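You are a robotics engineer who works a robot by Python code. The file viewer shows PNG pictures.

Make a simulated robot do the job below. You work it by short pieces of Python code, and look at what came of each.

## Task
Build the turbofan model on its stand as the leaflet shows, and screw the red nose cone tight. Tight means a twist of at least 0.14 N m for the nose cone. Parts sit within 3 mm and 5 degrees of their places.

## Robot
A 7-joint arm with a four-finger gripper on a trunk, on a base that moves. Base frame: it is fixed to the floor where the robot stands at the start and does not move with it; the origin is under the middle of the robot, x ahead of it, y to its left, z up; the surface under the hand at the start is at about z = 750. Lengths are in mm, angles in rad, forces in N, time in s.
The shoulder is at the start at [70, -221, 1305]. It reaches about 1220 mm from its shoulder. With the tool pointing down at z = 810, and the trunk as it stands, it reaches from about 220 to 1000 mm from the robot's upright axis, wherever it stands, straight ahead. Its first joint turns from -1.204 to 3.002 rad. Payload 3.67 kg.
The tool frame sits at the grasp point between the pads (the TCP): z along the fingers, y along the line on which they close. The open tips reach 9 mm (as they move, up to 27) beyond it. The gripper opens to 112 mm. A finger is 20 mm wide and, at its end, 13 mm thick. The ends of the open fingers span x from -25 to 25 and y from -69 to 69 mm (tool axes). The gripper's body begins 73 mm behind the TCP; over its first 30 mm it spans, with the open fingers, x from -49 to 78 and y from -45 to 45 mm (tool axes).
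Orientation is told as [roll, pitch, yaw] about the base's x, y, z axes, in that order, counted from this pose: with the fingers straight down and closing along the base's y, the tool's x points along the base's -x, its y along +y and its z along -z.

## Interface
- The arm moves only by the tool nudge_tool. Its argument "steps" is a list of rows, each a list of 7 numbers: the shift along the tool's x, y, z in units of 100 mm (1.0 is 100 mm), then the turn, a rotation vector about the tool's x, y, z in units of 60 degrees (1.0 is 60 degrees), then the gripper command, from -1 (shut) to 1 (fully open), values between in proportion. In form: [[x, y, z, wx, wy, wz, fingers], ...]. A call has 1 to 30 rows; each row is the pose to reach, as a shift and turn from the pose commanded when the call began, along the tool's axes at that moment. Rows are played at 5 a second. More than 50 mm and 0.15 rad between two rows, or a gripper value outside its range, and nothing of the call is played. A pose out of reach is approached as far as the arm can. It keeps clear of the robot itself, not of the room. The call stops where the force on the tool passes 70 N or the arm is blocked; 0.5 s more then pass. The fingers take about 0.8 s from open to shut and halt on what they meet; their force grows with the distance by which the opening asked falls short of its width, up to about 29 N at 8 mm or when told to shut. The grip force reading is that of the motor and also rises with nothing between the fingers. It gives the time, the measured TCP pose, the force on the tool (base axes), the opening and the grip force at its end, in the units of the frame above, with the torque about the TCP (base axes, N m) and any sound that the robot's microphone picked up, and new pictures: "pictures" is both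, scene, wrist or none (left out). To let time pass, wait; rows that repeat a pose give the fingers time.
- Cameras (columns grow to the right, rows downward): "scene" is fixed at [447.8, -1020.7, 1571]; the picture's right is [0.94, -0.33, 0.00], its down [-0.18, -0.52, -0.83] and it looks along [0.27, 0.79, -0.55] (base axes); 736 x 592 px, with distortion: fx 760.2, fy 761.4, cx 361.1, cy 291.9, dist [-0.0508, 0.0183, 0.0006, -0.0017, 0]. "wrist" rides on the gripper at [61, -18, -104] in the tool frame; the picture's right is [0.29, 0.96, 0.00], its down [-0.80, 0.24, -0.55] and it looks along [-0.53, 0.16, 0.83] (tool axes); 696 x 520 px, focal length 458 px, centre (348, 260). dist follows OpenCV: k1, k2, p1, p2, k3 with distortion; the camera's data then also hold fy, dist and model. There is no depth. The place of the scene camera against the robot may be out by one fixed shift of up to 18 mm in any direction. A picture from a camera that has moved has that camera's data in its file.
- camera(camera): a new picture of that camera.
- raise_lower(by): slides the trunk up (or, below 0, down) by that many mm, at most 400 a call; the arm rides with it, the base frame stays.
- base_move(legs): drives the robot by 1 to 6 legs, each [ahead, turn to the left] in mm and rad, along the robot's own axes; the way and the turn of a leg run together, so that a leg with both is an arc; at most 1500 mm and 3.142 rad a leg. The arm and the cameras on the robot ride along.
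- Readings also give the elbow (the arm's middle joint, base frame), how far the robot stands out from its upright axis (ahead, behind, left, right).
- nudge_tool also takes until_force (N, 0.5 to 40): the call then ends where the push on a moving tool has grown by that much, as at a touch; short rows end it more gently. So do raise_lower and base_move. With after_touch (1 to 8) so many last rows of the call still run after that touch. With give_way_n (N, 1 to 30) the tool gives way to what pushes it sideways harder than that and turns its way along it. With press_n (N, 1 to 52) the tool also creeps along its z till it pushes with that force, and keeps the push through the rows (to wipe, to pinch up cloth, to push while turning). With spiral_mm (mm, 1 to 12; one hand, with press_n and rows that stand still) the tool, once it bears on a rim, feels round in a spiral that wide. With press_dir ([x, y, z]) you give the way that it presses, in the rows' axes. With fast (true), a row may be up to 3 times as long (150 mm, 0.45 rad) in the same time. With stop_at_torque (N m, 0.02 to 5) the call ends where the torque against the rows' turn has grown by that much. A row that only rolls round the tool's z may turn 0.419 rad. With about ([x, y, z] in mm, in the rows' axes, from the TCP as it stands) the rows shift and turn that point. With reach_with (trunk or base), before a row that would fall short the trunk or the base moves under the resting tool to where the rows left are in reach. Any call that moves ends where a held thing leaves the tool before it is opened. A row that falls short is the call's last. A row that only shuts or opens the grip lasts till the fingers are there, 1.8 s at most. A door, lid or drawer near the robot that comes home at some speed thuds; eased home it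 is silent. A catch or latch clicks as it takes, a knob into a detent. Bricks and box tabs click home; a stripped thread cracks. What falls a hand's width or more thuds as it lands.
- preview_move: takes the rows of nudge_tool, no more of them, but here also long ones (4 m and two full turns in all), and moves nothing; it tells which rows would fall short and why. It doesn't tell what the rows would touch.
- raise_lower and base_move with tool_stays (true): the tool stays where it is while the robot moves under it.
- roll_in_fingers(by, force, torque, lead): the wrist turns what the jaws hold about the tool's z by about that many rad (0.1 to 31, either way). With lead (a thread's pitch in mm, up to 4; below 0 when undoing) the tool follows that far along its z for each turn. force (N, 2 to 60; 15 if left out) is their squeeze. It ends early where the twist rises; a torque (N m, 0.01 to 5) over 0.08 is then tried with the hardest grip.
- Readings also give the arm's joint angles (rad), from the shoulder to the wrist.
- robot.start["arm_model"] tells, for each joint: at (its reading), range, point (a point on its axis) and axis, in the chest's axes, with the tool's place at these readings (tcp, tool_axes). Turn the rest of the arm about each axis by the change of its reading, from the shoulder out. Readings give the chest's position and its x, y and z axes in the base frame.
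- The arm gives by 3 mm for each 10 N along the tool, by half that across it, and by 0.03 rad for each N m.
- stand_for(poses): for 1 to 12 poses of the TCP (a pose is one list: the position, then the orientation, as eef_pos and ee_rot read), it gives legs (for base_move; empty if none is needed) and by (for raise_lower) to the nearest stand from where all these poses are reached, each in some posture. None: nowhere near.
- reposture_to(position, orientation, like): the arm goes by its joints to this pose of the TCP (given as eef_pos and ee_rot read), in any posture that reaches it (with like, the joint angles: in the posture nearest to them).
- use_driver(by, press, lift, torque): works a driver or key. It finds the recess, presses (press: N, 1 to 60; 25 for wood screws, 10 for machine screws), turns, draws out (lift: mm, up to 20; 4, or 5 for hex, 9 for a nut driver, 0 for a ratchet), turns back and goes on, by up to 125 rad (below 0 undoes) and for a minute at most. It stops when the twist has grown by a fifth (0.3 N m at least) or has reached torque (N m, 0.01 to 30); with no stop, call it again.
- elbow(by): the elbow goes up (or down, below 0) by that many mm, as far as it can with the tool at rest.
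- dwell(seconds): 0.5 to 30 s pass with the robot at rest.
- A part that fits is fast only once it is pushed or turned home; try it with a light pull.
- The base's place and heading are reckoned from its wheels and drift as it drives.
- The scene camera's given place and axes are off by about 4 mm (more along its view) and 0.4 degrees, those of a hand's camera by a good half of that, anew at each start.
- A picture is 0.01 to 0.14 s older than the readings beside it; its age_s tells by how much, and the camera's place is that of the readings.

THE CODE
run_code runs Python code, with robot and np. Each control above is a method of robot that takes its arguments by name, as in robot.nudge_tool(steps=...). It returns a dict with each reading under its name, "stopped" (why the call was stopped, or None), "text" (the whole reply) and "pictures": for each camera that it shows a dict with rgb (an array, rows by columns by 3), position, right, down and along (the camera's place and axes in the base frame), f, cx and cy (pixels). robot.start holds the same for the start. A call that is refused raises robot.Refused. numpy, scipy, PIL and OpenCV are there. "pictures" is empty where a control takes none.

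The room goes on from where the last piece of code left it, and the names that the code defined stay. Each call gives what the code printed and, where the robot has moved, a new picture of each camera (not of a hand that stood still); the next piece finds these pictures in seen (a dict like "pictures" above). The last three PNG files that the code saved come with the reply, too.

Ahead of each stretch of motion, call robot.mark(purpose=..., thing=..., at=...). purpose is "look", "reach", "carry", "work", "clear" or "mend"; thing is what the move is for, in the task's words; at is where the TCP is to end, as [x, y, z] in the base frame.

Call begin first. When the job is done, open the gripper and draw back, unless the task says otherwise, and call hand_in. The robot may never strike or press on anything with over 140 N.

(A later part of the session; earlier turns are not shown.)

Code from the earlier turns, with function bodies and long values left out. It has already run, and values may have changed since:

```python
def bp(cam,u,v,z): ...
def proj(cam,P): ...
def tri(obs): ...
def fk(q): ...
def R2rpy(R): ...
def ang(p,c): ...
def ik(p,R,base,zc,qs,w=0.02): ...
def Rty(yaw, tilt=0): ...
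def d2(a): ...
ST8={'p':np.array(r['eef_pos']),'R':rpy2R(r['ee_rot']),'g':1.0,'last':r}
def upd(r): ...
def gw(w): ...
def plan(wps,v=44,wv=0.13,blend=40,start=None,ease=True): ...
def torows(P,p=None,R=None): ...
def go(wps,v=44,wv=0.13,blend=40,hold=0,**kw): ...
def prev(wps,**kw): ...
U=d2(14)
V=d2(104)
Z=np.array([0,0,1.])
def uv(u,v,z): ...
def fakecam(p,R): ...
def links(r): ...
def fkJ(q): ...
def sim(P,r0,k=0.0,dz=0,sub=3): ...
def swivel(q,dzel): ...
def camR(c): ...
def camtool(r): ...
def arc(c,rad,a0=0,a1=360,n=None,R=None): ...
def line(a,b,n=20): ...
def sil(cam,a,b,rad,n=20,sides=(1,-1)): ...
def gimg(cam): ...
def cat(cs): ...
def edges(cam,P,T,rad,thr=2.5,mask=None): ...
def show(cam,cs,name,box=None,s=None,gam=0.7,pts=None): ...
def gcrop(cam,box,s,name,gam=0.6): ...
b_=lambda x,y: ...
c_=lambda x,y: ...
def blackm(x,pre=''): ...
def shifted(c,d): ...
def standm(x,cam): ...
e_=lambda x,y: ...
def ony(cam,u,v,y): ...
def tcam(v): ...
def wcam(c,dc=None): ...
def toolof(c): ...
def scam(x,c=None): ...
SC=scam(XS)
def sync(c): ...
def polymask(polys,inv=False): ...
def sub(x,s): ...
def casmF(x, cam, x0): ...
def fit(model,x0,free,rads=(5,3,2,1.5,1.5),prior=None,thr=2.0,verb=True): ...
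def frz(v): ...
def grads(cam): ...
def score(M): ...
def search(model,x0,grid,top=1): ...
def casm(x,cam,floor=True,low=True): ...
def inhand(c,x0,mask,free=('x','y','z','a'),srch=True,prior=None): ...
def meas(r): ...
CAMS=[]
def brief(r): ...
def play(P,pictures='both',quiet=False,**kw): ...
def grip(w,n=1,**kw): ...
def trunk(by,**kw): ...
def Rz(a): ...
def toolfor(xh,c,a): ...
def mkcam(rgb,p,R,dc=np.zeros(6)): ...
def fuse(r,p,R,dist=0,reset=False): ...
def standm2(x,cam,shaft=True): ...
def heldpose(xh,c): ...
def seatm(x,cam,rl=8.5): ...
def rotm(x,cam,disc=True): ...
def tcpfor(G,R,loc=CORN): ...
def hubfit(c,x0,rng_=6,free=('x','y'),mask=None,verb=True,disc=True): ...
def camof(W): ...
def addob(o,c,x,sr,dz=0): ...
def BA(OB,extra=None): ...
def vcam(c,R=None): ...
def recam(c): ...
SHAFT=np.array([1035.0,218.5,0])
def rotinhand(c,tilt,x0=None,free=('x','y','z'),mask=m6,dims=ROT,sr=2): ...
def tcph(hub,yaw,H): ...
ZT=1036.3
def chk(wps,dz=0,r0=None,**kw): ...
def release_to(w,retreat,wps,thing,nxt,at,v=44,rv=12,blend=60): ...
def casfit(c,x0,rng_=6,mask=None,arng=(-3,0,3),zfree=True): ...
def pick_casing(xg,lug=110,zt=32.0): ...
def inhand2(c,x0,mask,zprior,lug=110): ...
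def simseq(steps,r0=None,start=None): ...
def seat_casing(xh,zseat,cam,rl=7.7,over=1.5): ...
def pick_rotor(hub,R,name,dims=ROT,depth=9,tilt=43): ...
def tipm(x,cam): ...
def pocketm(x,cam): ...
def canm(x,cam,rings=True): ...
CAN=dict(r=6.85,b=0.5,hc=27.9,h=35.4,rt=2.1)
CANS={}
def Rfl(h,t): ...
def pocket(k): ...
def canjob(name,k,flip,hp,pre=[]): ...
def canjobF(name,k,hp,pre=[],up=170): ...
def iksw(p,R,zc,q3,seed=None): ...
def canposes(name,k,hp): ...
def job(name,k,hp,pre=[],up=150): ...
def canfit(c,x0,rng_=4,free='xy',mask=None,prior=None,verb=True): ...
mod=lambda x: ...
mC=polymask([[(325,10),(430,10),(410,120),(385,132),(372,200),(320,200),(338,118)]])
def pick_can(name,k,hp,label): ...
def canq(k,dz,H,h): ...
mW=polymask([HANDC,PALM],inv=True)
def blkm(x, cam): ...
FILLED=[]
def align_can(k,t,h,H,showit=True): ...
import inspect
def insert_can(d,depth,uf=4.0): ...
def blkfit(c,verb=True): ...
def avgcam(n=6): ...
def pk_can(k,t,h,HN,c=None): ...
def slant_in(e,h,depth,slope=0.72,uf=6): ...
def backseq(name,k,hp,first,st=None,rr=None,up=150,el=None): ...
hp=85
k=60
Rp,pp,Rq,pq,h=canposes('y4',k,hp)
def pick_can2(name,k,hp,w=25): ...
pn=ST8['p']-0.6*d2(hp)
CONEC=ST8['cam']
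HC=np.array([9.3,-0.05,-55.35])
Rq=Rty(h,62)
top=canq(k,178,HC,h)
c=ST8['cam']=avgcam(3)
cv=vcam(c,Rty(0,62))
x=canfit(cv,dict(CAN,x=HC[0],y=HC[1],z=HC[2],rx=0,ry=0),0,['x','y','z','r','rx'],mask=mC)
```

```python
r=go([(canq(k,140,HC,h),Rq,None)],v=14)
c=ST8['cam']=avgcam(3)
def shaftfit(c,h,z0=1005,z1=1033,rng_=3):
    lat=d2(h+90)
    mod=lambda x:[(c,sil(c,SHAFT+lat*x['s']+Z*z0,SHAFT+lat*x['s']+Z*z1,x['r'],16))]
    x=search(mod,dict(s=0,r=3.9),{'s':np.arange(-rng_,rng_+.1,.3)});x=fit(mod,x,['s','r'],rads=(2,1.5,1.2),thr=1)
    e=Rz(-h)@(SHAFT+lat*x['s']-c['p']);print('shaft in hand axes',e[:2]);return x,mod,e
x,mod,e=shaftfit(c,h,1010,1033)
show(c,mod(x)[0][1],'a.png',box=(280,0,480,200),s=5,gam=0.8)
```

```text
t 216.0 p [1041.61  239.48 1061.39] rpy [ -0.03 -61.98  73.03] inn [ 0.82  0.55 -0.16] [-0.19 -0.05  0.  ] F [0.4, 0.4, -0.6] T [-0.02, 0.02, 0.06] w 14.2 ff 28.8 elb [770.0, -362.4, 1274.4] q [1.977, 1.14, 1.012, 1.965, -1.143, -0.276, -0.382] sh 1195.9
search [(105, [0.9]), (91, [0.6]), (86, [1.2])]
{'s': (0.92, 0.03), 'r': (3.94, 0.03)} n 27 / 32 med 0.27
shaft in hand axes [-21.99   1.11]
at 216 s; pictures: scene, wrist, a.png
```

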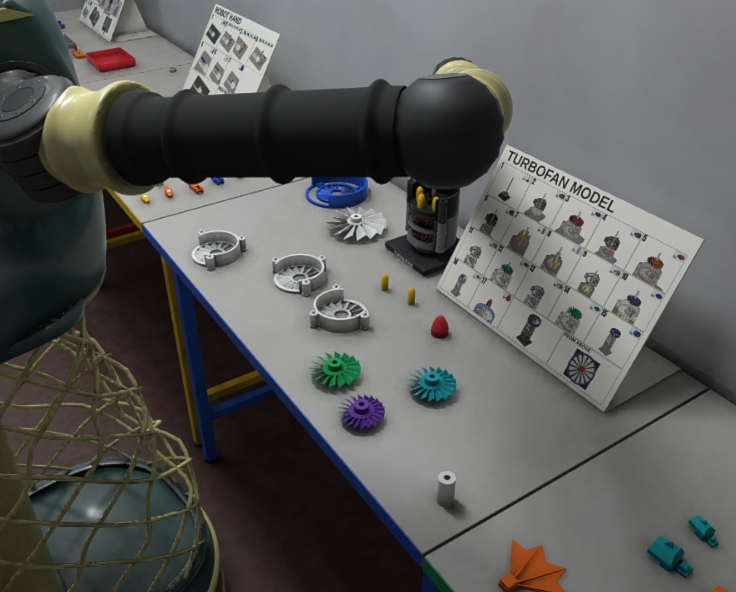

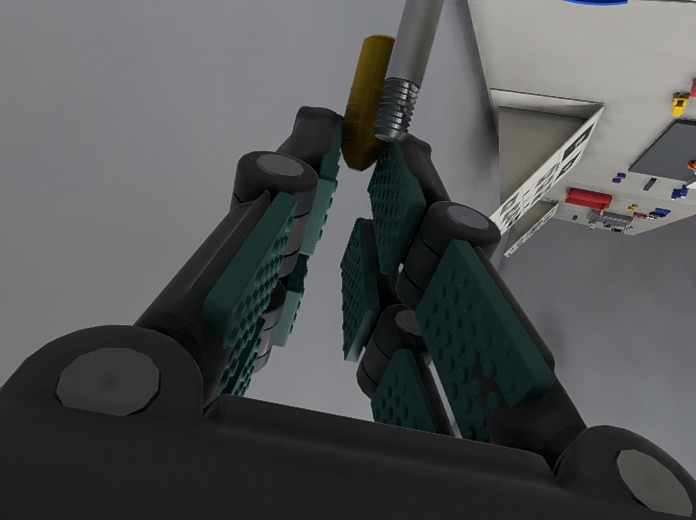

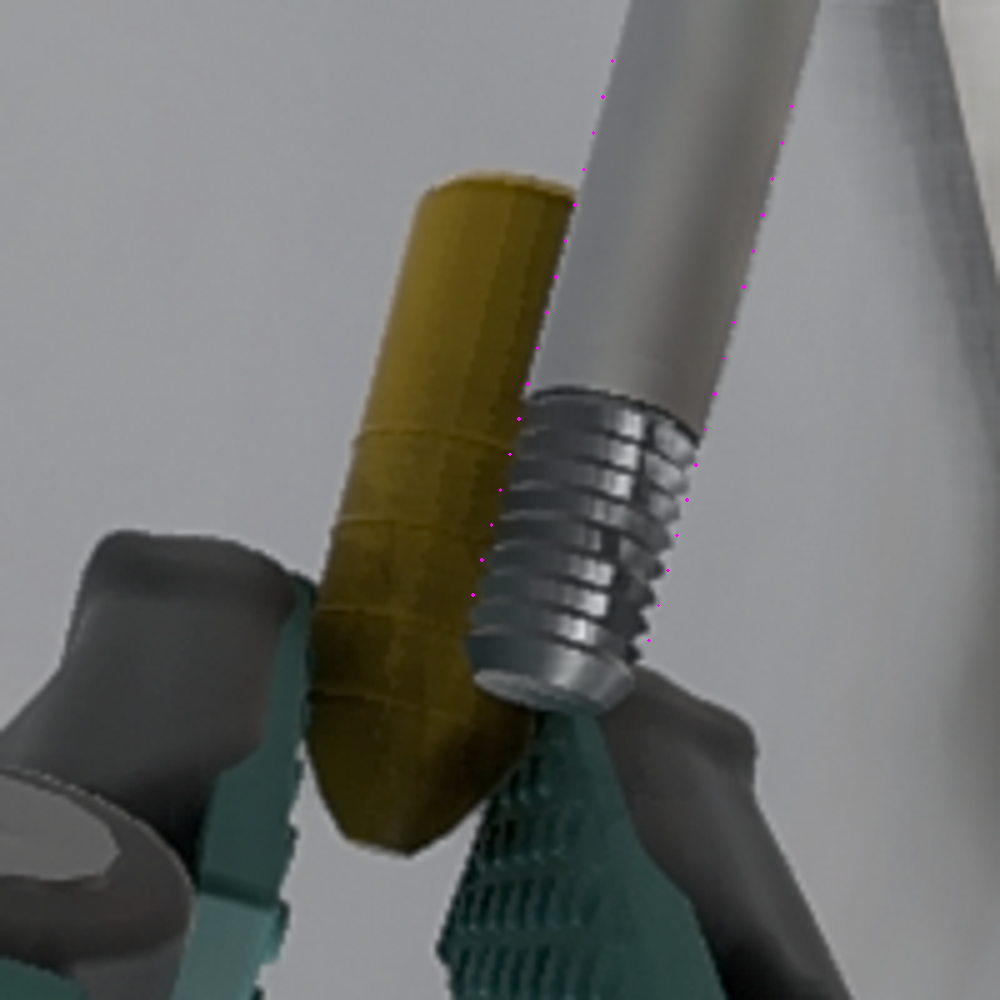

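```python
r=trunk(-129)
c=ST8['cam']=avgcam(3)
# can ray fixed from the clean view; range from the table height
HN=np.array([9.3,-0.02,-55.5])
mW62=mW
e,pk,cb=pk_can(k,62,h,HN)
x,mq=blkfit(c,False);show(c,mq(x)[0][1]+[arc(cb,7.0,n=30)],'a.png',box=(60,0,696,260),s=2.2,gam=0.5)
```

```text
t 218.1 p [1041.59  239.71  932.74] rpy [ -0.07 -61.97  73.07] inn [-0.05  0.65  0.97] [-0.13 -0.12  0.03] F [0.2, -0.2, 0.5] T [0.05, 0.0, -0.02] w 14.2 ff 29.1 elb [768.3, -364.7, 1152.3] q [1.981, 1.138, 1.005, 1.965, -1.138, -0.272, -0.386] sh 1066.5
search [(312, [0.0, 0.5, 1.0]), (310, [0.0, 0.0, 1.0]), (310, [0.5, 1.0, 0.5])]
{'x': (1035.09, 0.07), 'y': (219.08, 0.1), 'z': (853.95, 0.03), 'a': (13.19, 0.08)} n 99 / 275 med 0.26
pocket-can (hand) [  0.18   0.46 -10.28]
search [(312, [0.0, 0.5, 1.0]), (310, [0.0, 0.0, 1.0]), (310, [0.5, 1.0, 0.5])]
at 218 s; pictures: scene, wrist, a.png
```

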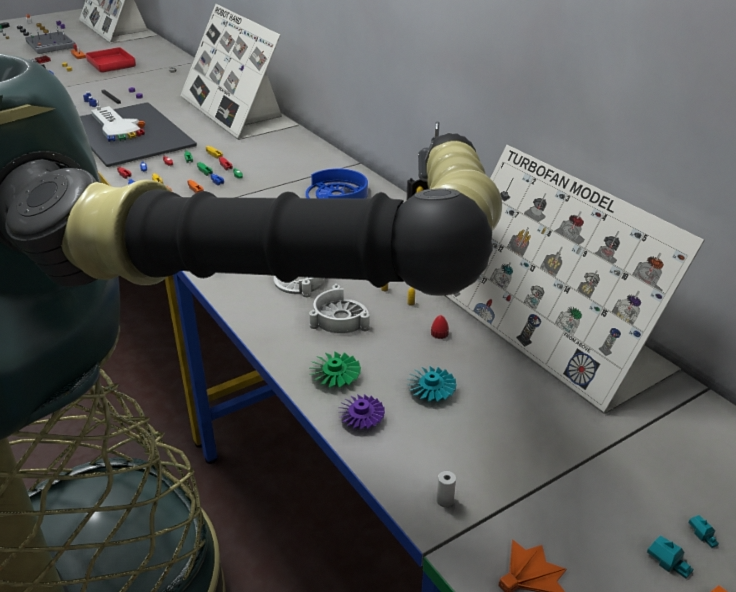

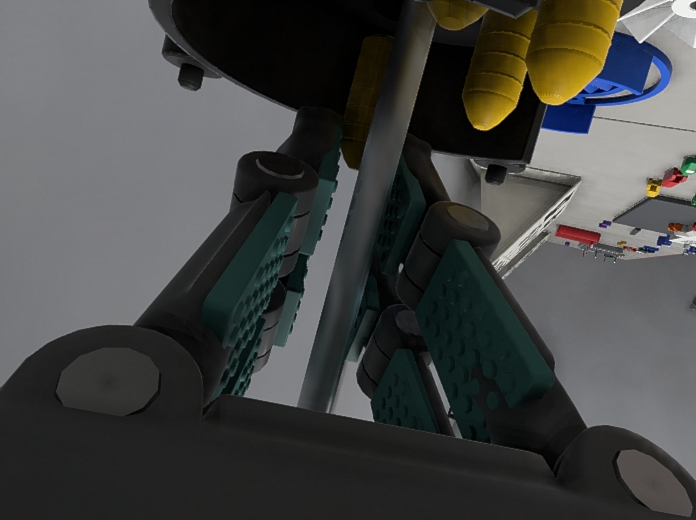

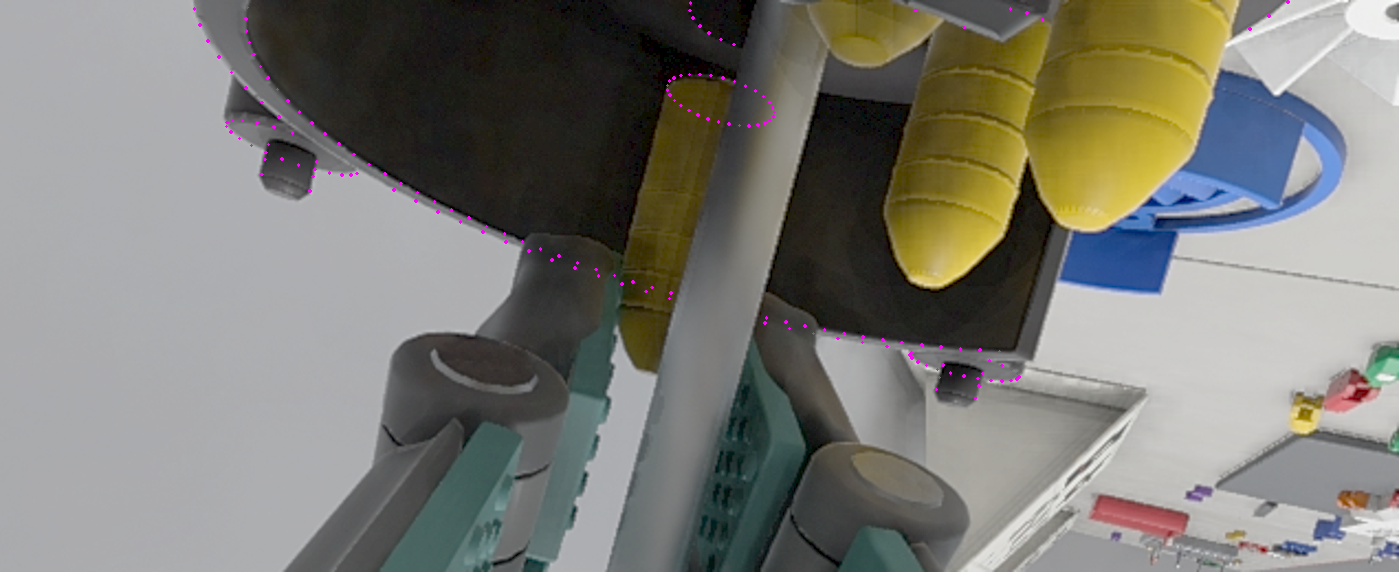

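```python
def slant_in(e,h,depth,slope=0.72,uf=6,yc=0.138):
    R=ST8['R'];p0_=ST8['p']+Rz(h)@np.array(e,float);f=d2(h)+yc*d2(h+90)
    W=[p0_+Z*1.6-f*0.6*slope,p0_+Z*0.7-f*0.6*slope,p0_+Z*0.2-f*0.2*slope,p0_-Z*0.2+f*0.15*slope,p0_-Z*0.7+f*0.45*slope,p0_-Z*1.3+f*0.25*slope]
    W+=[p0_-Z*z for z in np.linspace(1.3,depth,int(np.ceil((depth-1.3)/1.4))+1)[1:]]
    n0=int(np.ceil(np.linalg.norm(W[0]-ST8['p'])/2.5));W=[ST8['p']+(W[0]-ST8['p'])*(i/n0) for i in range(1,n0)]+W
    r=play([(w,R,ST8['g']) for w in W],until_force=uf);print('depth',p0_[2]-ST8['p'][2]);gcrop(ST8['cam'],(270,0,470,180),5,'b.png',0.4);return r
HN=np.array([9.5,0.03,-55.2])
r=slant_in([0.0,0.41,-10.58],h,3.3,slope=1.3,uf=5)
```

```text
t 220.5 p [1040.92  239.74  918.65] rpy [ -0.1  -61.96  73.1 ] inn [-0.93 -0.31 -0.7 ] [-0.1  -0.08  0.02] F [-0.5, 0.6, -0.1] T [0.03, 0.0, 0.01] w 14.2 ff 29.1 elb [768.1, -360.2, 1142.1] q [1.965, 1.136, 0.998, 1.965, -1.141, -0.251, -0.398] sh 1066.4
depth 3.5103876401109346
at 220 s; pictures: scene, wrist, b.png
```

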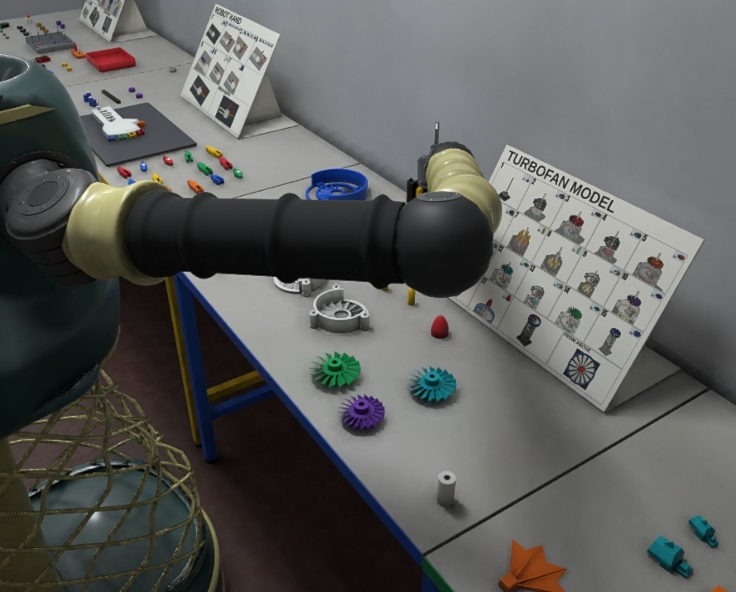

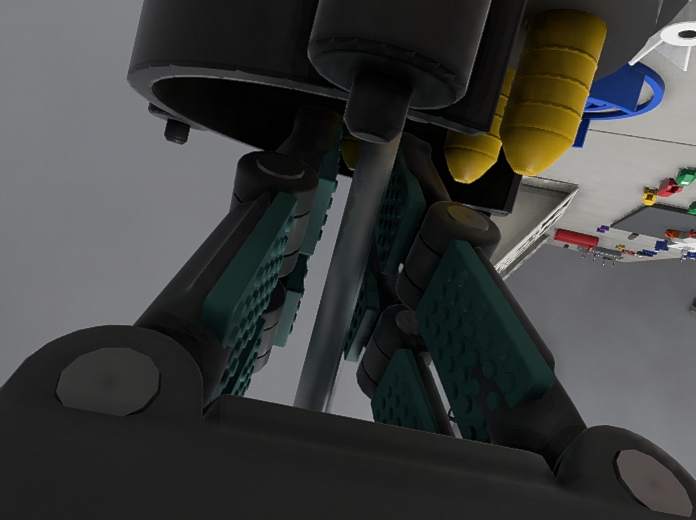

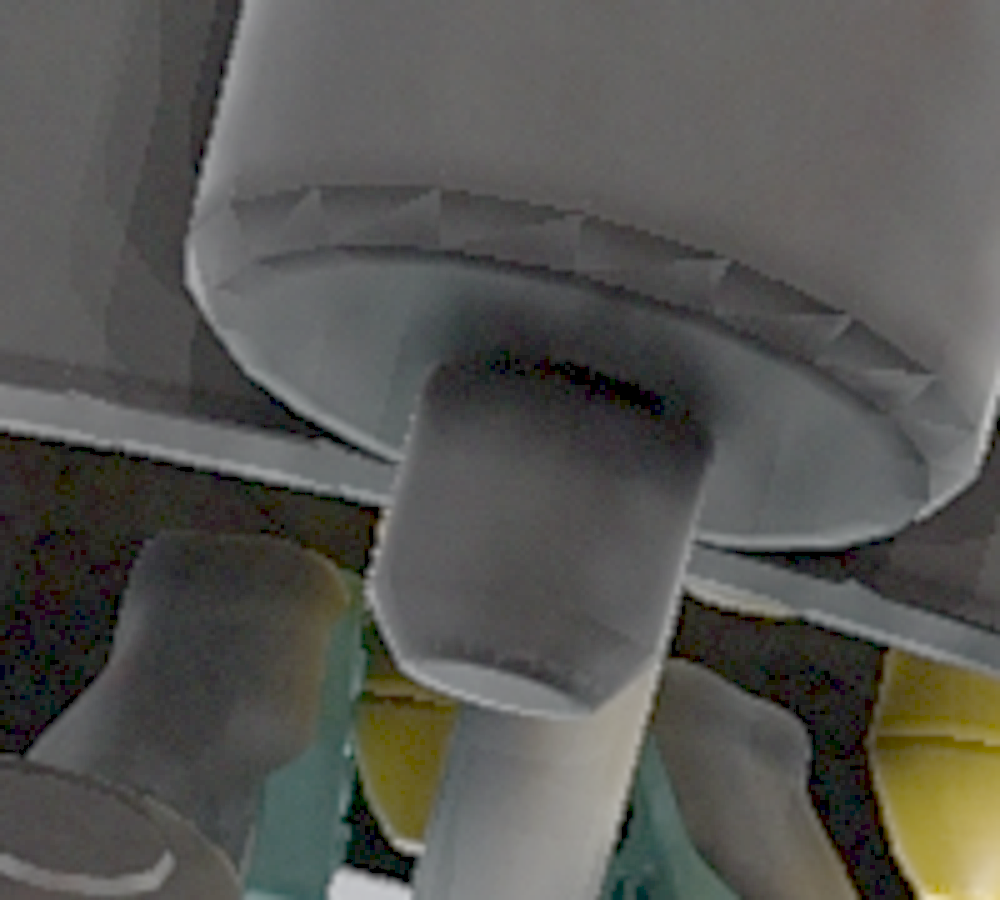

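```python
FILLED.append(60)
sc=dict(SC,rgb=seen['scene']['rgb'])
gcrop(sc,(420,305,460,345),20,'a.png',0.8)
gcrop(CONEC,(140,0,350,160),5,'b.png',0.6)
# earlier wrist pictures that show the cone
cand=[]
for i,c_ in enumerate(CAMS):
    X=proj(c_,np.array([[940,-44,750.],[940,-44,790.]]));dz=(np.array([940,-44,770.])-c_['position'])@c_['along']
    if dz>0 and (X[:,0]>15).all() and (X[:,0]<680).all() and (X[:,1]>10).all() and (X[:,1]<380).all():
        u,v=X.mean(0).astype(int);px=c_['rgb'][v-3:v+4,u-3:u+4].reshape(-1,3).mean(0)
        if px[0]>1.6*px[1]: cand.append((i,round(dz),u,v))
print(cand)
```

```text
[(0, 481, np.int64(75), np.int64(220)), (15, 473, np.int64(70), np.int64(220)), (31, 474, np.int64(69), np.int64(222))]
at 220 s; pictures: a.png, b.png
```

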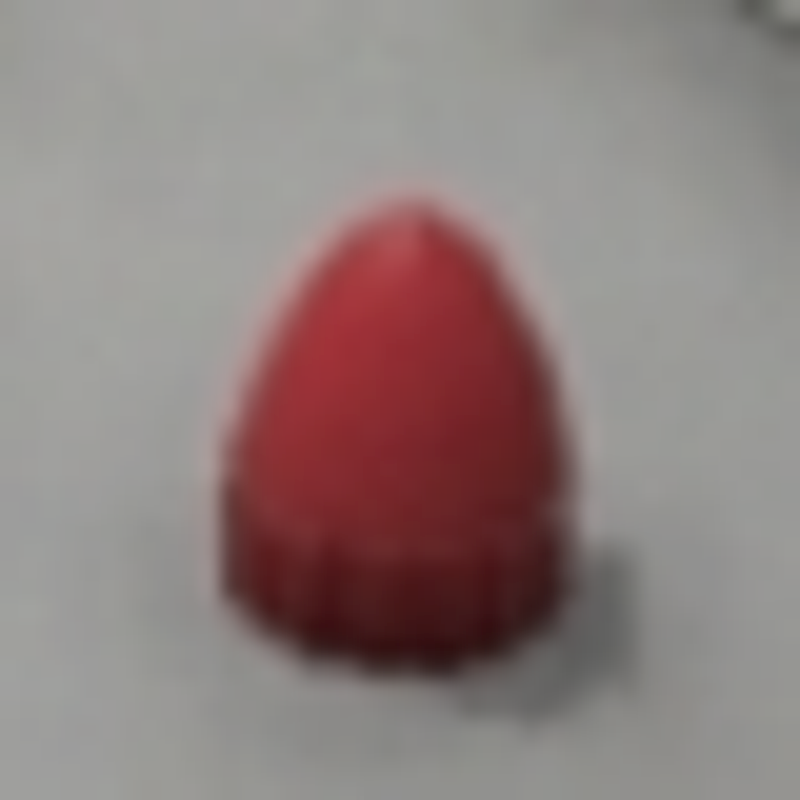

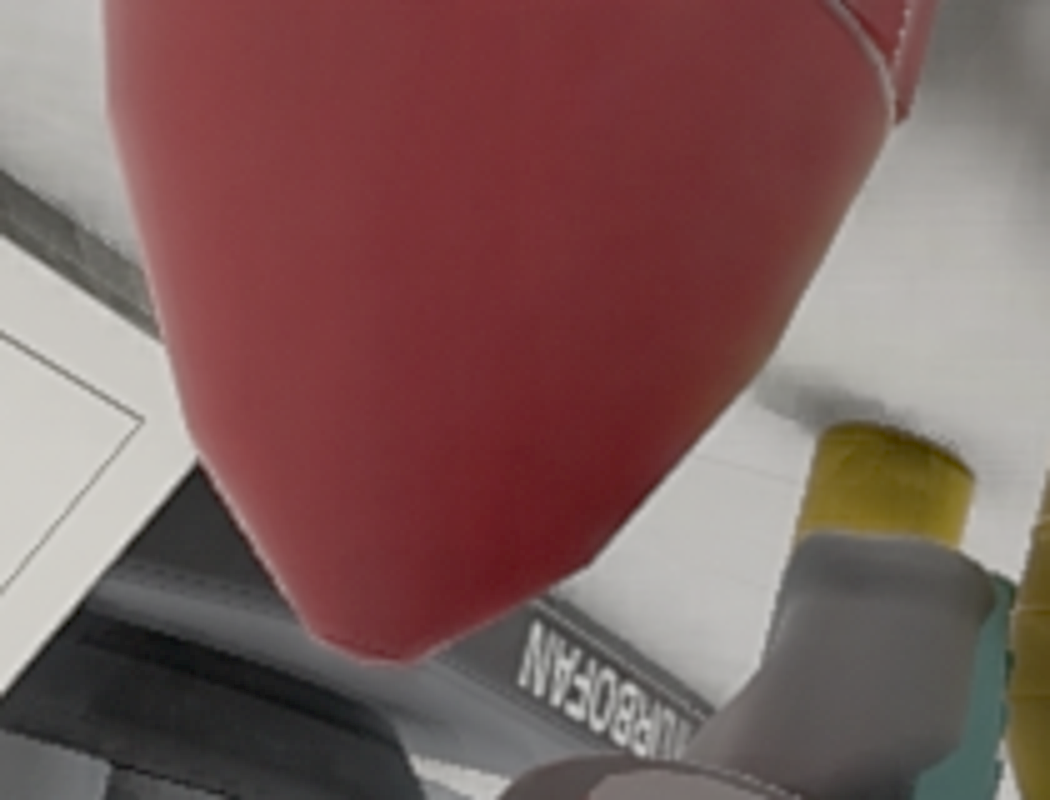

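```python
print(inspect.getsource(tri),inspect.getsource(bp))
def ray(c,px):
    a=bp(c,px,700.);return np.array(c['position']),(a-c['position'])/np.linalg.norm(a-c['position'])
def tri2(obs):
    A=np.zeros((3,3));b=np.zeros(3)
    for c_,px in obs:
        o,d=ray(c_,px);M=np.eye(3)-np.outer(d,d);A+=M;b+=M@o
    X=np.linalg.solve(A,b);return X,[proj(c_,X[None])[0]-px for c_,px in obs]
try:
    print(tri2([(sc,np.array([420+412/20-.5,305+205/20-.5])),(CONEC,np.array([140+385/5-.5,660/5-.5]))]))
except Exception as e_: print(e_)
gcrop(CAMS[15],(40,190,110,260),14,'a.png',0.8)
```

```text
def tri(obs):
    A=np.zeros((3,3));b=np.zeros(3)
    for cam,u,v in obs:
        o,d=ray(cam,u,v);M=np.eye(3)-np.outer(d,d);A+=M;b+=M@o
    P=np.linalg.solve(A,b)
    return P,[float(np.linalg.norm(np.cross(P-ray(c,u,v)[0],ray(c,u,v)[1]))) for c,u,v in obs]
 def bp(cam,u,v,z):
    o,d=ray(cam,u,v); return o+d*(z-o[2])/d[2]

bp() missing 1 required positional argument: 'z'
at 220 s; pictures: a.png
```

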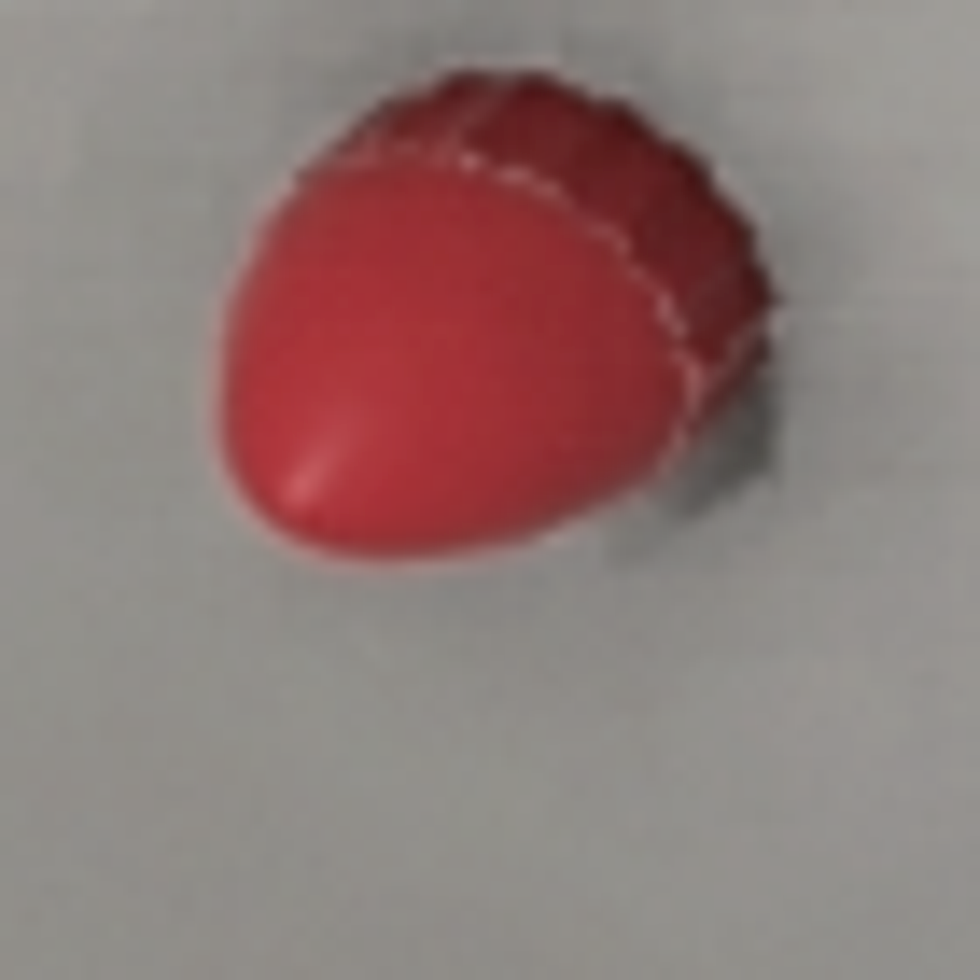

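```python
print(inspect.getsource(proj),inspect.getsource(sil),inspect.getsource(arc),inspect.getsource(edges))
def ray(cam,u,v):
    o=np.array(cam['position'],float);a,b,c_=[np.array(cam[k],float) for k in('right','down','along')]
    x=(u-cam['cx'])/cam['f'];y=(v-cam['cy'])/cam['f']
    for i in range(8):
        q=proj(cam,(o+100*(x*a+y*b+c_))[None])[0];x+=(u-q[0])/cam['f'];y+=(v-q[1])/cam['f']
    d=x*a+y*b+c_;return o,d/np.linalg.norm(d)
print(tri([(sc,420+412/20-.5,305+205/20-.5),(CONEC,140+385/5-.5,660/5-.5)]))
print(tri([(CAMS[15],40+300/14-.5,190+490/14-.5),(CONEC,140+385/5-.5,660/5-.5)]))
```

```text
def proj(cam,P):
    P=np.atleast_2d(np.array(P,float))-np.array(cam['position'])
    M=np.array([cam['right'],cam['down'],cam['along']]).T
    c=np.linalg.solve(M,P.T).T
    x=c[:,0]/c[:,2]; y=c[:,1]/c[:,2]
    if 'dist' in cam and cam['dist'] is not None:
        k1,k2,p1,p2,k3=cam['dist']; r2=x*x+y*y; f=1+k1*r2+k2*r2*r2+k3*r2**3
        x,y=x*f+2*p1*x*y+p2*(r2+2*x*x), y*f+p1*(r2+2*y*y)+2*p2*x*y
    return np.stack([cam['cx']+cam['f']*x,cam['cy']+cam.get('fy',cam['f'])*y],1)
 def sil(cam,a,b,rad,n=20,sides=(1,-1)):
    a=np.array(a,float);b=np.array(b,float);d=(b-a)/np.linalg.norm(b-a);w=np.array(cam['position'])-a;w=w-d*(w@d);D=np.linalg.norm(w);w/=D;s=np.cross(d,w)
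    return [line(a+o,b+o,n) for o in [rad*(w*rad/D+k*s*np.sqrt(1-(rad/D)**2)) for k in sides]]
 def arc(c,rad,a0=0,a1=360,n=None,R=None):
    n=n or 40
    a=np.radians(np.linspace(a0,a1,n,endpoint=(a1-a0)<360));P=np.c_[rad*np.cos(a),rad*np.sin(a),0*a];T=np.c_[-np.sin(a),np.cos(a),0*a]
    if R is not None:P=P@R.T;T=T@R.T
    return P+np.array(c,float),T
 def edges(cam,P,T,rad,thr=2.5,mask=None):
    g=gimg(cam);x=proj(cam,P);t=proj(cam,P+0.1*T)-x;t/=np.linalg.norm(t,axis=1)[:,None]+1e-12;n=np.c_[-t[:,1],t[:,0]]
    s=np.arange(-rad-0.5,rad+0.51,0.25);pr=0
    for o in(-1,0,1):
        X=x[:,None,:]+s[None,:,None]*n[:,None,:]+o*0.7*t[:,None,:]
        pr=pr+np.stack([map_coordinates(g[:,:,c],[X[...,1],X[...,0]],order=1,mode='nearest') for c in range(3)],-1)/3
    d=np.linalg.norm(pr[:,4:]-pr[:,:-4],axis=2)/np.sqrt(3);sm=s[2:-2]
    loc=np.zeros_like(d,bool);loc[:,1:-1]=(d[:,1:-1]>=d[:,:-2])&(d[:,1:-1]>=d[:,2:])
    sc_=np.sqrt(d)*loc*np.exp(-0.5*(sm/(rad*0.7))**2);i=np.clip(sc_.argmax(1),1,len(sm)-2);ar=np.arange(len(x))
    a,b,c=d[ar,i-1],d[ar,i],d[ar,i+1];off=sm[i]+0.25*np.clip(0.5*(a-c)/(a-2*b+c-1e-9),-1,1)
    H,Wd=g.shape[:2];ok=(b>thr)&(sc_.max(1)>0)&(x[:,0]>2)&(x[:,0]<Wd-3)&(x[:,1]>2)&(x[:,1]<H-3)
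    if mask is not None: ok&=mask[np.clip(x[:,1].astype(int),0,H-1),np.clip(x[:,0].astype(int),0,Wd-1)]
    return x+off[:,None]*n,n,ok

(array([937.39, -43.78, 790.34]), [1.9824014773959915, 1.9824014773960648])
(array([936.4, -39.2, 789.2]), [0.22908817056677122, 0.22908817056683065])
at 220 s; pictures: none, as the robot has not moved
```

```python
CONE=np.array([936.7,-40.5,750.]);CANS['y3']=np.array([926.0,62.55,750.]);CANS['y2']=np.array([896.35,123.35,750.])
R=ST8['R'];p=ST8['p']
ret=[(p+Z*28,R,gw(17.6)),(p+Z*42-20*d2(h),R,gw(24)),(p+Z*50-68*d2(h),R,gw(26))]
def backseq(name,k,hp,first,st=None,rr=None,up=130,el=None,via=None):
    Rp,pp,Rq,pq,h=canposes(name,k,hp)
    top=pq+Z*178
    steps=[('go',first+[(pp+Z*70,Rp,gw(26)),(pp+Z*26,Rp,gw(26))]),('go',[(pp,Rp,None)]),('trunk',up)]+([('elbow',el)] if el else [])+[('go',(via(top,Rp,Rq) if via else [(top-60*U,Rq,None)])+[(top,Rq,None),(pq+Z*140,Rq,None)]),('trunk',-129),('go',[(pq-Z*4,Rq,None)])]
    return simseq(steps,rr,st)
for hp_ in (58,65):
    print(hp_);rr,st=backseq('y3',0,hp_,ret,via=lambda top,Rp,Rq:[(top-50*U-30*V,Rty(30,62),None)])
R2=st[1];p2=st[0]
ret2=[(p2+Z*28,R2,gw(17.6)),(p2+Z*50-68*d2(13),R2,gw(26))]
for hp_ in (55,70):
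    print('y2',hp_);rr2,st2=backseq('y2',-60,hp_,ret2,st,rr,via=lambda top,Rp,Rq:[(top-30*U-10*V,Rty(15,62),None)])
```

```text
58
9 rows; elbow max (655, -539, 1149) min (424, -636, 1030) end (429, -636, 1032) q [ 2.06  1.67  0.78  2.32 -2.05 -0.31  0.26] margins [0.84 0.89 1.54 0.18 0.82 1.61 2.58] err 0.0
1 rows; elbow max (437, -635, 1035) min (437, -635, 1035) end (437, -635, 1035) q [ 2.06  1.65  0.72  2.3  -2.17 -0.26  0.36] margins [0.91 0.92 1.85 0.21 0.69 1.75 2.64] err 0.0
trunk 130 elbow z 1165.0
10 rows; elbow max (710, -474, 1343) min (455, -632, 1174) end (728, -461, 1329) q [ 2.03  0.91  0.95  2.17 -2.64 -1.19  1.79] margins [0.8  0.96 1.61 0.17 0.18 0.81 1.22] err 0.0
trunk -129 elbow z 1200.0
1 rows; elbow max (732, -459, 1193) min (732, -459, 1193) end (732, -459, 1193) q [ 2.01  0.91  0.94  2.16 -2.67 -1.19  1.8 ] margins [0.96 1.31 1.63 0.35 0.19 0.81 1.2 ] err 0.0
65
9 rows; elbow max (655, -539, 1149) min (428, -636, 1035) end (433, -636, 1037) q [ 2.    1.66  0.85  2.27 -1.53 -0.3  -0.29] margins [0.89 0.9  1.54 0.23 1.34 1.61 2.56] err 0.0
1 rows; elbow max (441, -634, 1040) min (441, -634, 1040) end (441, -634, 1040) q [ 1.98  1.63  0.81  2.25 -1.53 -0.24 -0.31] margins [0.99 0.93 1.75 0.26 1.33 1.77 2.69] err 0.0
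trunk 130 elbow z 1170.0
10 rows; elbow max (712, -484, 1309) min (456, -632, 1177) end (728, -472, 1296) q [ 1.93  0.95  1.07  2.17 -2.65 -1.23  1.72] margins [0.93 0.96 1.48 0.19 0.21 0.78 1.29] err 0.0
trunk -129 elbow z 1167.0
1 rows; elbow max (731, -470, 1160) min (731, -470, 1160) end (731, -470, 1160) q [ 1.91  0.95  1.06  2.16 -2.68 -1.23  1.73] margins [1.05 1.35 1.51 0.35 0.18 0.78 1.27] err 0.0
y2 55
11 rows; elbow max (704, -494, 1177) min (490, -625, 1063) end (495, -623, 1064) q [ 1.94  1.52  0.84  2.42 -2.73 -0.41  1.03] margins [0.95 1.03 1.49 0.06 0.13 0.69 1.29] err 0.0
1 rows; elbow max (505, -620, 1063) min (505, -620, 1063) end (505, -620, 1063) q [ 1.87  1.5   0.84  2.4  -2.86 -0.4   1.16] margins [1.09 1.07 1.73 0.12 0.   1.61 1.84] err 2.9
trunk 130 elbow z 1193.0
16 rows; elbow max (820, -318, 1328) min (520, -615, 1199) end (823, -314, 1326) q [ 1.9   0.59  1.08  1.85 -2.12 -2.01  2.34] margins [1.   0.99 1.37 0.1  0.   0.   0.66] err 11.9
trunk -129 elbow z 1197.0
1 rows; elbow max (825, -311, 1192) min (825, -311, 1192) end (825, -311, 1192) q [ 1.89  0.59  1.07  1.85 -2.13 -2.01  2.36] margins [1.08 0.99 1.5  0.66 0.73 0.   0.64] err 0.1
y2 70
13 rows; elbow max (703, -494, 1177) min (484, -626, 1064) end (489, -625, 1065) q [ 2.09  1.53  0.72  2.31 -1.71 -0.23 -0.09] margins [0.82 1.01 1.48 0.1  0.17 0.69 1.29] err 0.0
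1 rows; elbow max (500, -622, 1068) min (500, -622, 1068) end (500, -622, 1068) q [ 2.05  1.51  0.69  2.29 -1.8  -0.17 -0.03] margins [0.92 1.06 1.87 0.22 1.07 1.84 2.97] err 0.0
trunk 130 elbow z 1198.0
18 rows; elbow max (823, -315, 1323) min (505, -620, 1199) end (823, -315, 1323) q [ 1.89  0.6   1.09  1.85 -2.13 -2.01  2.33] margins [0.99 1.   1.32 0.15 0.14 0.   0.67] err 16.1
trunk -129 elbow z 1194.0
1 rows; elbow max (825, -312, 1190) min (825, -312, 1190) end (825, -312, 1190) q [ 1.88  0.59  1.07  1.85 -2.13 -2.01  2.35] margins [1.08 0.99 1.49 0.66 0.73 0.   0.65] err 0.9
at 220 s; pictures: none, as the robot has not moved
```

```python
hp=66;k=0;Rp,pp,Rq,pq,h=canposes('y3',k,hp)
wps=[(pp+Z*75,Rp,gw(26)),(pp+Z*24,Rp,gw(26))]
r=release_to(17.8,ret,wps,"yellow can 4","yellow can 5",pp,rv=11,blend=50)
c=ST8['cam']=avgcam(2);x=canfit(c,dict(CAN,x=CANS['y3'][0],y=CANS['y3'][1],z=750,r=6.8),3,'xy');show(c,canm(x,c),'a.png',gam=0.9,s=5)
print('rel',Rz(-hp)@(np.array([x['x'],x['y'],750])-CANS['y3']))
gcrop(dict(rgb=robot.camera(camera='scene')['pictures']['scene']['rgb']),(390,160,480,250),9,'b.png',0.7)
```

```text
t 221.1 p [1041.18  239.68  918.67] rpy [ -0.1  -61.95  73.09] inn [ 1.58 -0.34  0.15] [-0.08  0.02 -0.06] F [0.5, -0.6, -0.3] T [-0.03, -0.01, 0.0] w 17.5 ff 0.1 elb [768.5, -360.2, 1143.9] q [1.962, 1.136, 1.0, 1.963, -1.138, -0.251, -0.4] sh 1066.4
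   > mean force: [0.23, 0.03, -0.37]
t 224.9 p [921.57  53.34 829.38] rpy [  0.07 -62.01  65.96] inn [-0.75 -0.    0.75] [0.18 0.2  0.19] F [0.3, 0.5, 0.1] T [0.02, 0.03, -0.01] w 25.1 ff 0.0 elb [571.8, -510.2, 1036.6] q [2.028, 1.655, 0.824, 2.257, -1.436, -0.307, -0.386] sh 1064.7
search [(100, [np.float64(0.5), np.float64(3.0)]), (98, [np.float64(0.5), np.float64(2.5)]), (95, [np.float64(1.5), np.float64(3.0)])]
{'x': (926.63, 0.06), 'y': (65.1, 0.14)} n 30 / 80 med 0.34
rel [2.58 0.46 0.  ]
at 225 s; pictures: scene, wrist, a.png, b.png
```

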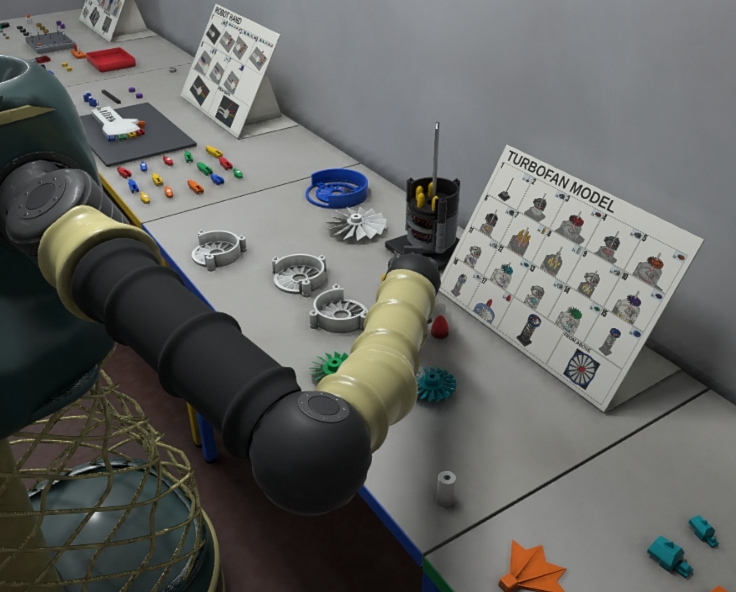

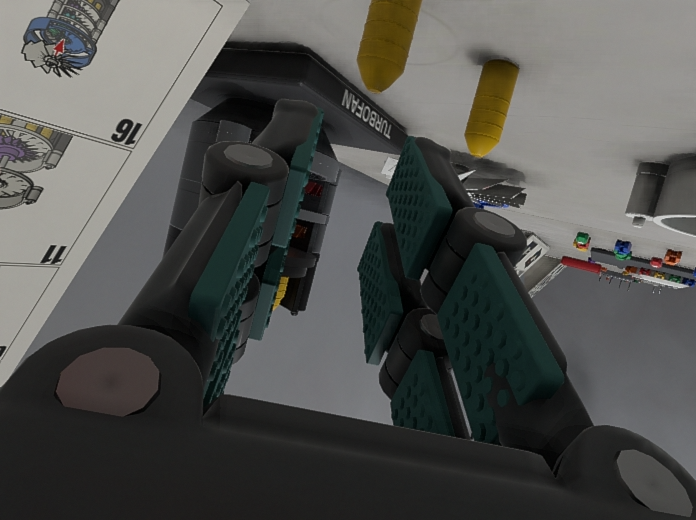

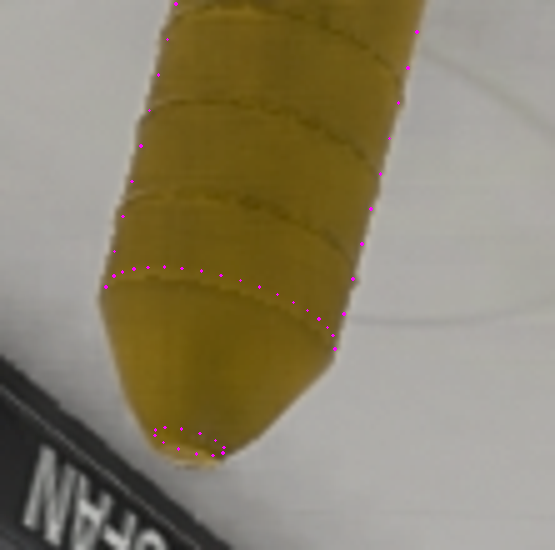

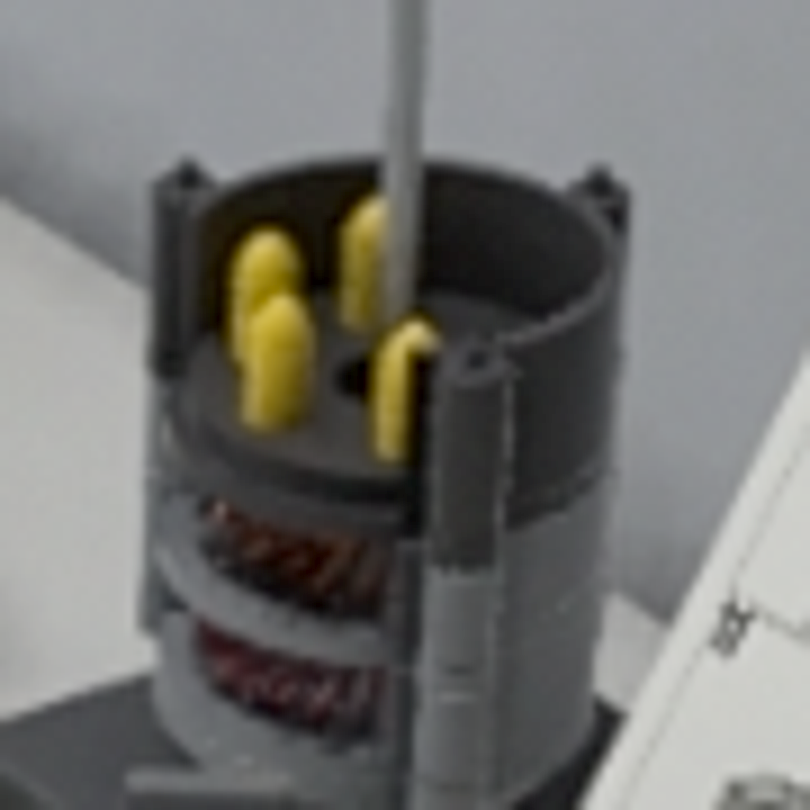

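```python
CAN['r']=6.8
CANS['y3']=CANS['y3']+0.2*d2(hp+90)
x,e,r=pick_can2('y3',k,hp)
```

```text
t 226.7 p [921.65  53.35 804.95] rpy [  0.09 -62.    65.94] inn [-0.2  -0.21 -0.29] [0.13 0.28 0.15] F [0.1, -0.1, -0.7] T [0.04, -0.01, -0.01] w 25.1 ff 0.0 elb [582.9, -508.4, 1040.2] q [2.004, 1.632, 0.785, 2.239, -1.429, -0.251, -0.421] sh 1064.7
search [(167, [np.float64(2.5), np.float64(0.5)]), (160, [np.float64(2.0), np.float64(0.5)]), (157, [np.float64(2.5), np.float64(0.0)])]
{'x': (9.67, 0.23), 'y': (0.09, 0.04), 'z': (-54.1, 0.07)} n 64 / 80 med 0.28
can error [-0.41  0.09  0.94] want [ 10.08   0.   -55.05] table at -54.94800654446249
at 227 s; pictures: scene, wrist, a.png
```

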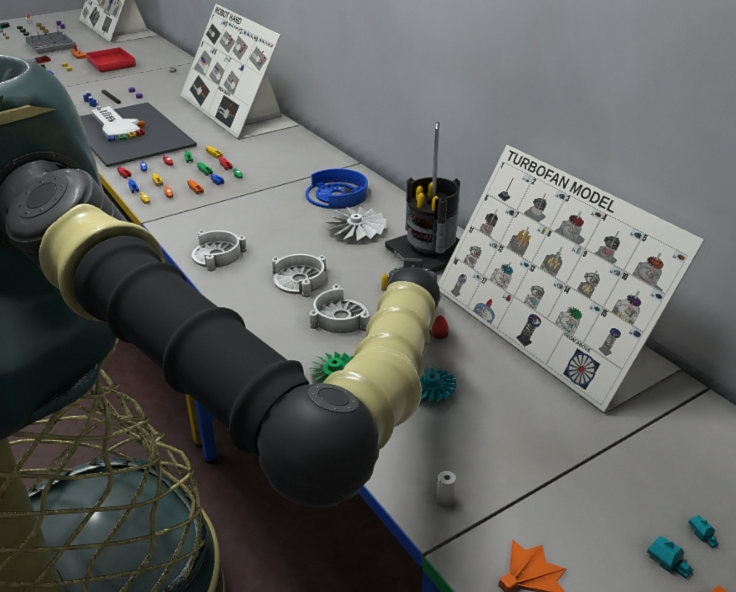

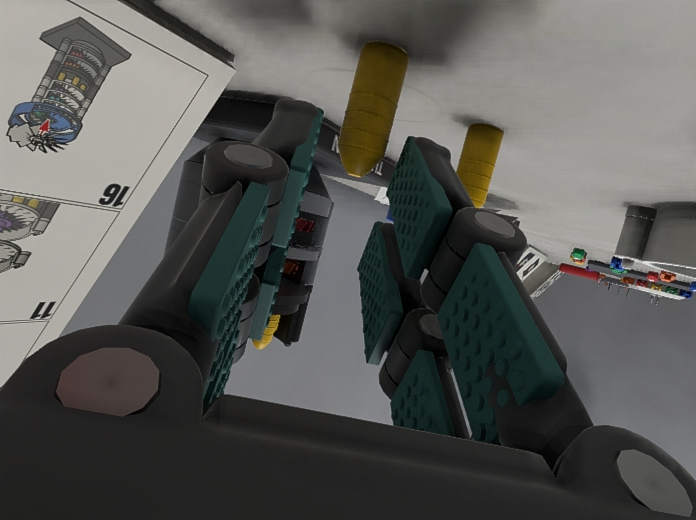

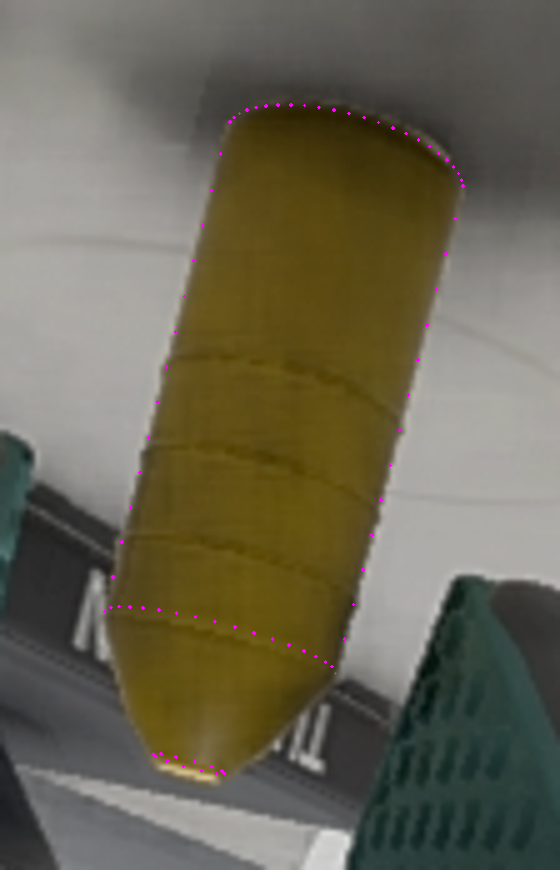

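```python
pn=ST8['p']+Z*1.0+0.4*d2(hp);r=play([(pn,ST8['R'],gw(23)),(pn,ST8['R'],gw(21)),(pn,ST8['R'],-1.0)],pictures='none',quiet=True);r=grip(None)
ST8['cam']=avgcam(3);cv=vcam(ST8['cam'],Rty(0,62))
x=canfit(cv,dict(x,y=0,z=x['z']-1),1.5,'xyz',mask=mC);print('table',750-ST8['p'][2]);show(cv,canm(x,cv),'a.png',gam=0.8,s=5)
HC=np.array([9.6,0.0,-55.1]);Rq=Rty(h,62)
assert 13<r['grip_width']<15 and abs(x['z']+55)<1.2
top=canq(k,178,HC,h);print(h,top)
robot.mark(purpose="carry",thing="yellow can 5",at=canq(k,-3.5,HC,h).tolist())
trunk(130)
wps=[(top-50*U-30*V,Rty(30,62),None),(top,Rq,None)]
chk(wps,blend=60)
P=plan(wps,blend=60);P+=plan([(canq(k,142,HC,h),Rq,None)],v=12,start=P[-1])
pv=robot.preview_move(steps=torows(P));print(pv['text'])
```

```text
t 228.1 p [922.02  53.63 805.71] rpy [  0.24 -62.    65.84] inn [ 0.18 -0.41 -0.55] [0.09 0.22 0.19] F [-0.6, -0.5, 0.2] T [0.0, -0.02, -0.01] w 14.0 ff 28.9 elb [582.9, -508.4, 1040.2] q [2.005, 1.632, 0.787, 2.239, -1.428, -0.253, -0.419] sh 1064.7
   > mean force: [0.15, -0.13, 0.26]
search [(179, [0.5, 0.0]), (177, [0.0, -0.5]), (174, [0.5, -0.5])]
{'x': (8.95, 0.23), 'y': (-0.24, 0.04), 'z': (-54.85, 0.07)} n 58 / 80 med 0.27
table -55.70845589817259
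13 [1055.85  223.31 1099.2 ]
t 230.2 p [922.18  53.21 935.37] rpy [  0.31 -62.01  65.79] inn [ 0.49 -1.31 -1.03] [0.19 0.2  0.08] F [0.7, -0.4, -0.3] T [0.02, -0.02, 0.0] w 14.0 ff 28.7 elb [582.6, -510.9, 1168.5] q [2.012, 1.634, 0.782, 2.241, -1.429, -0.257, -0.415] sh 1194.9
9 rows; elbow max (722, -475, 1314) min (457, -634, 1175) end (722, -475, 1314) q [ 2.    0.95  1.08  2.17 -2.57 -1.24  1.67] margins [0.91 0.96 1.48 0.19 0.26 0.77 1.33] err 0.0
every row is in reach
at 230 s; pictures: scene, wrist, a.png
```

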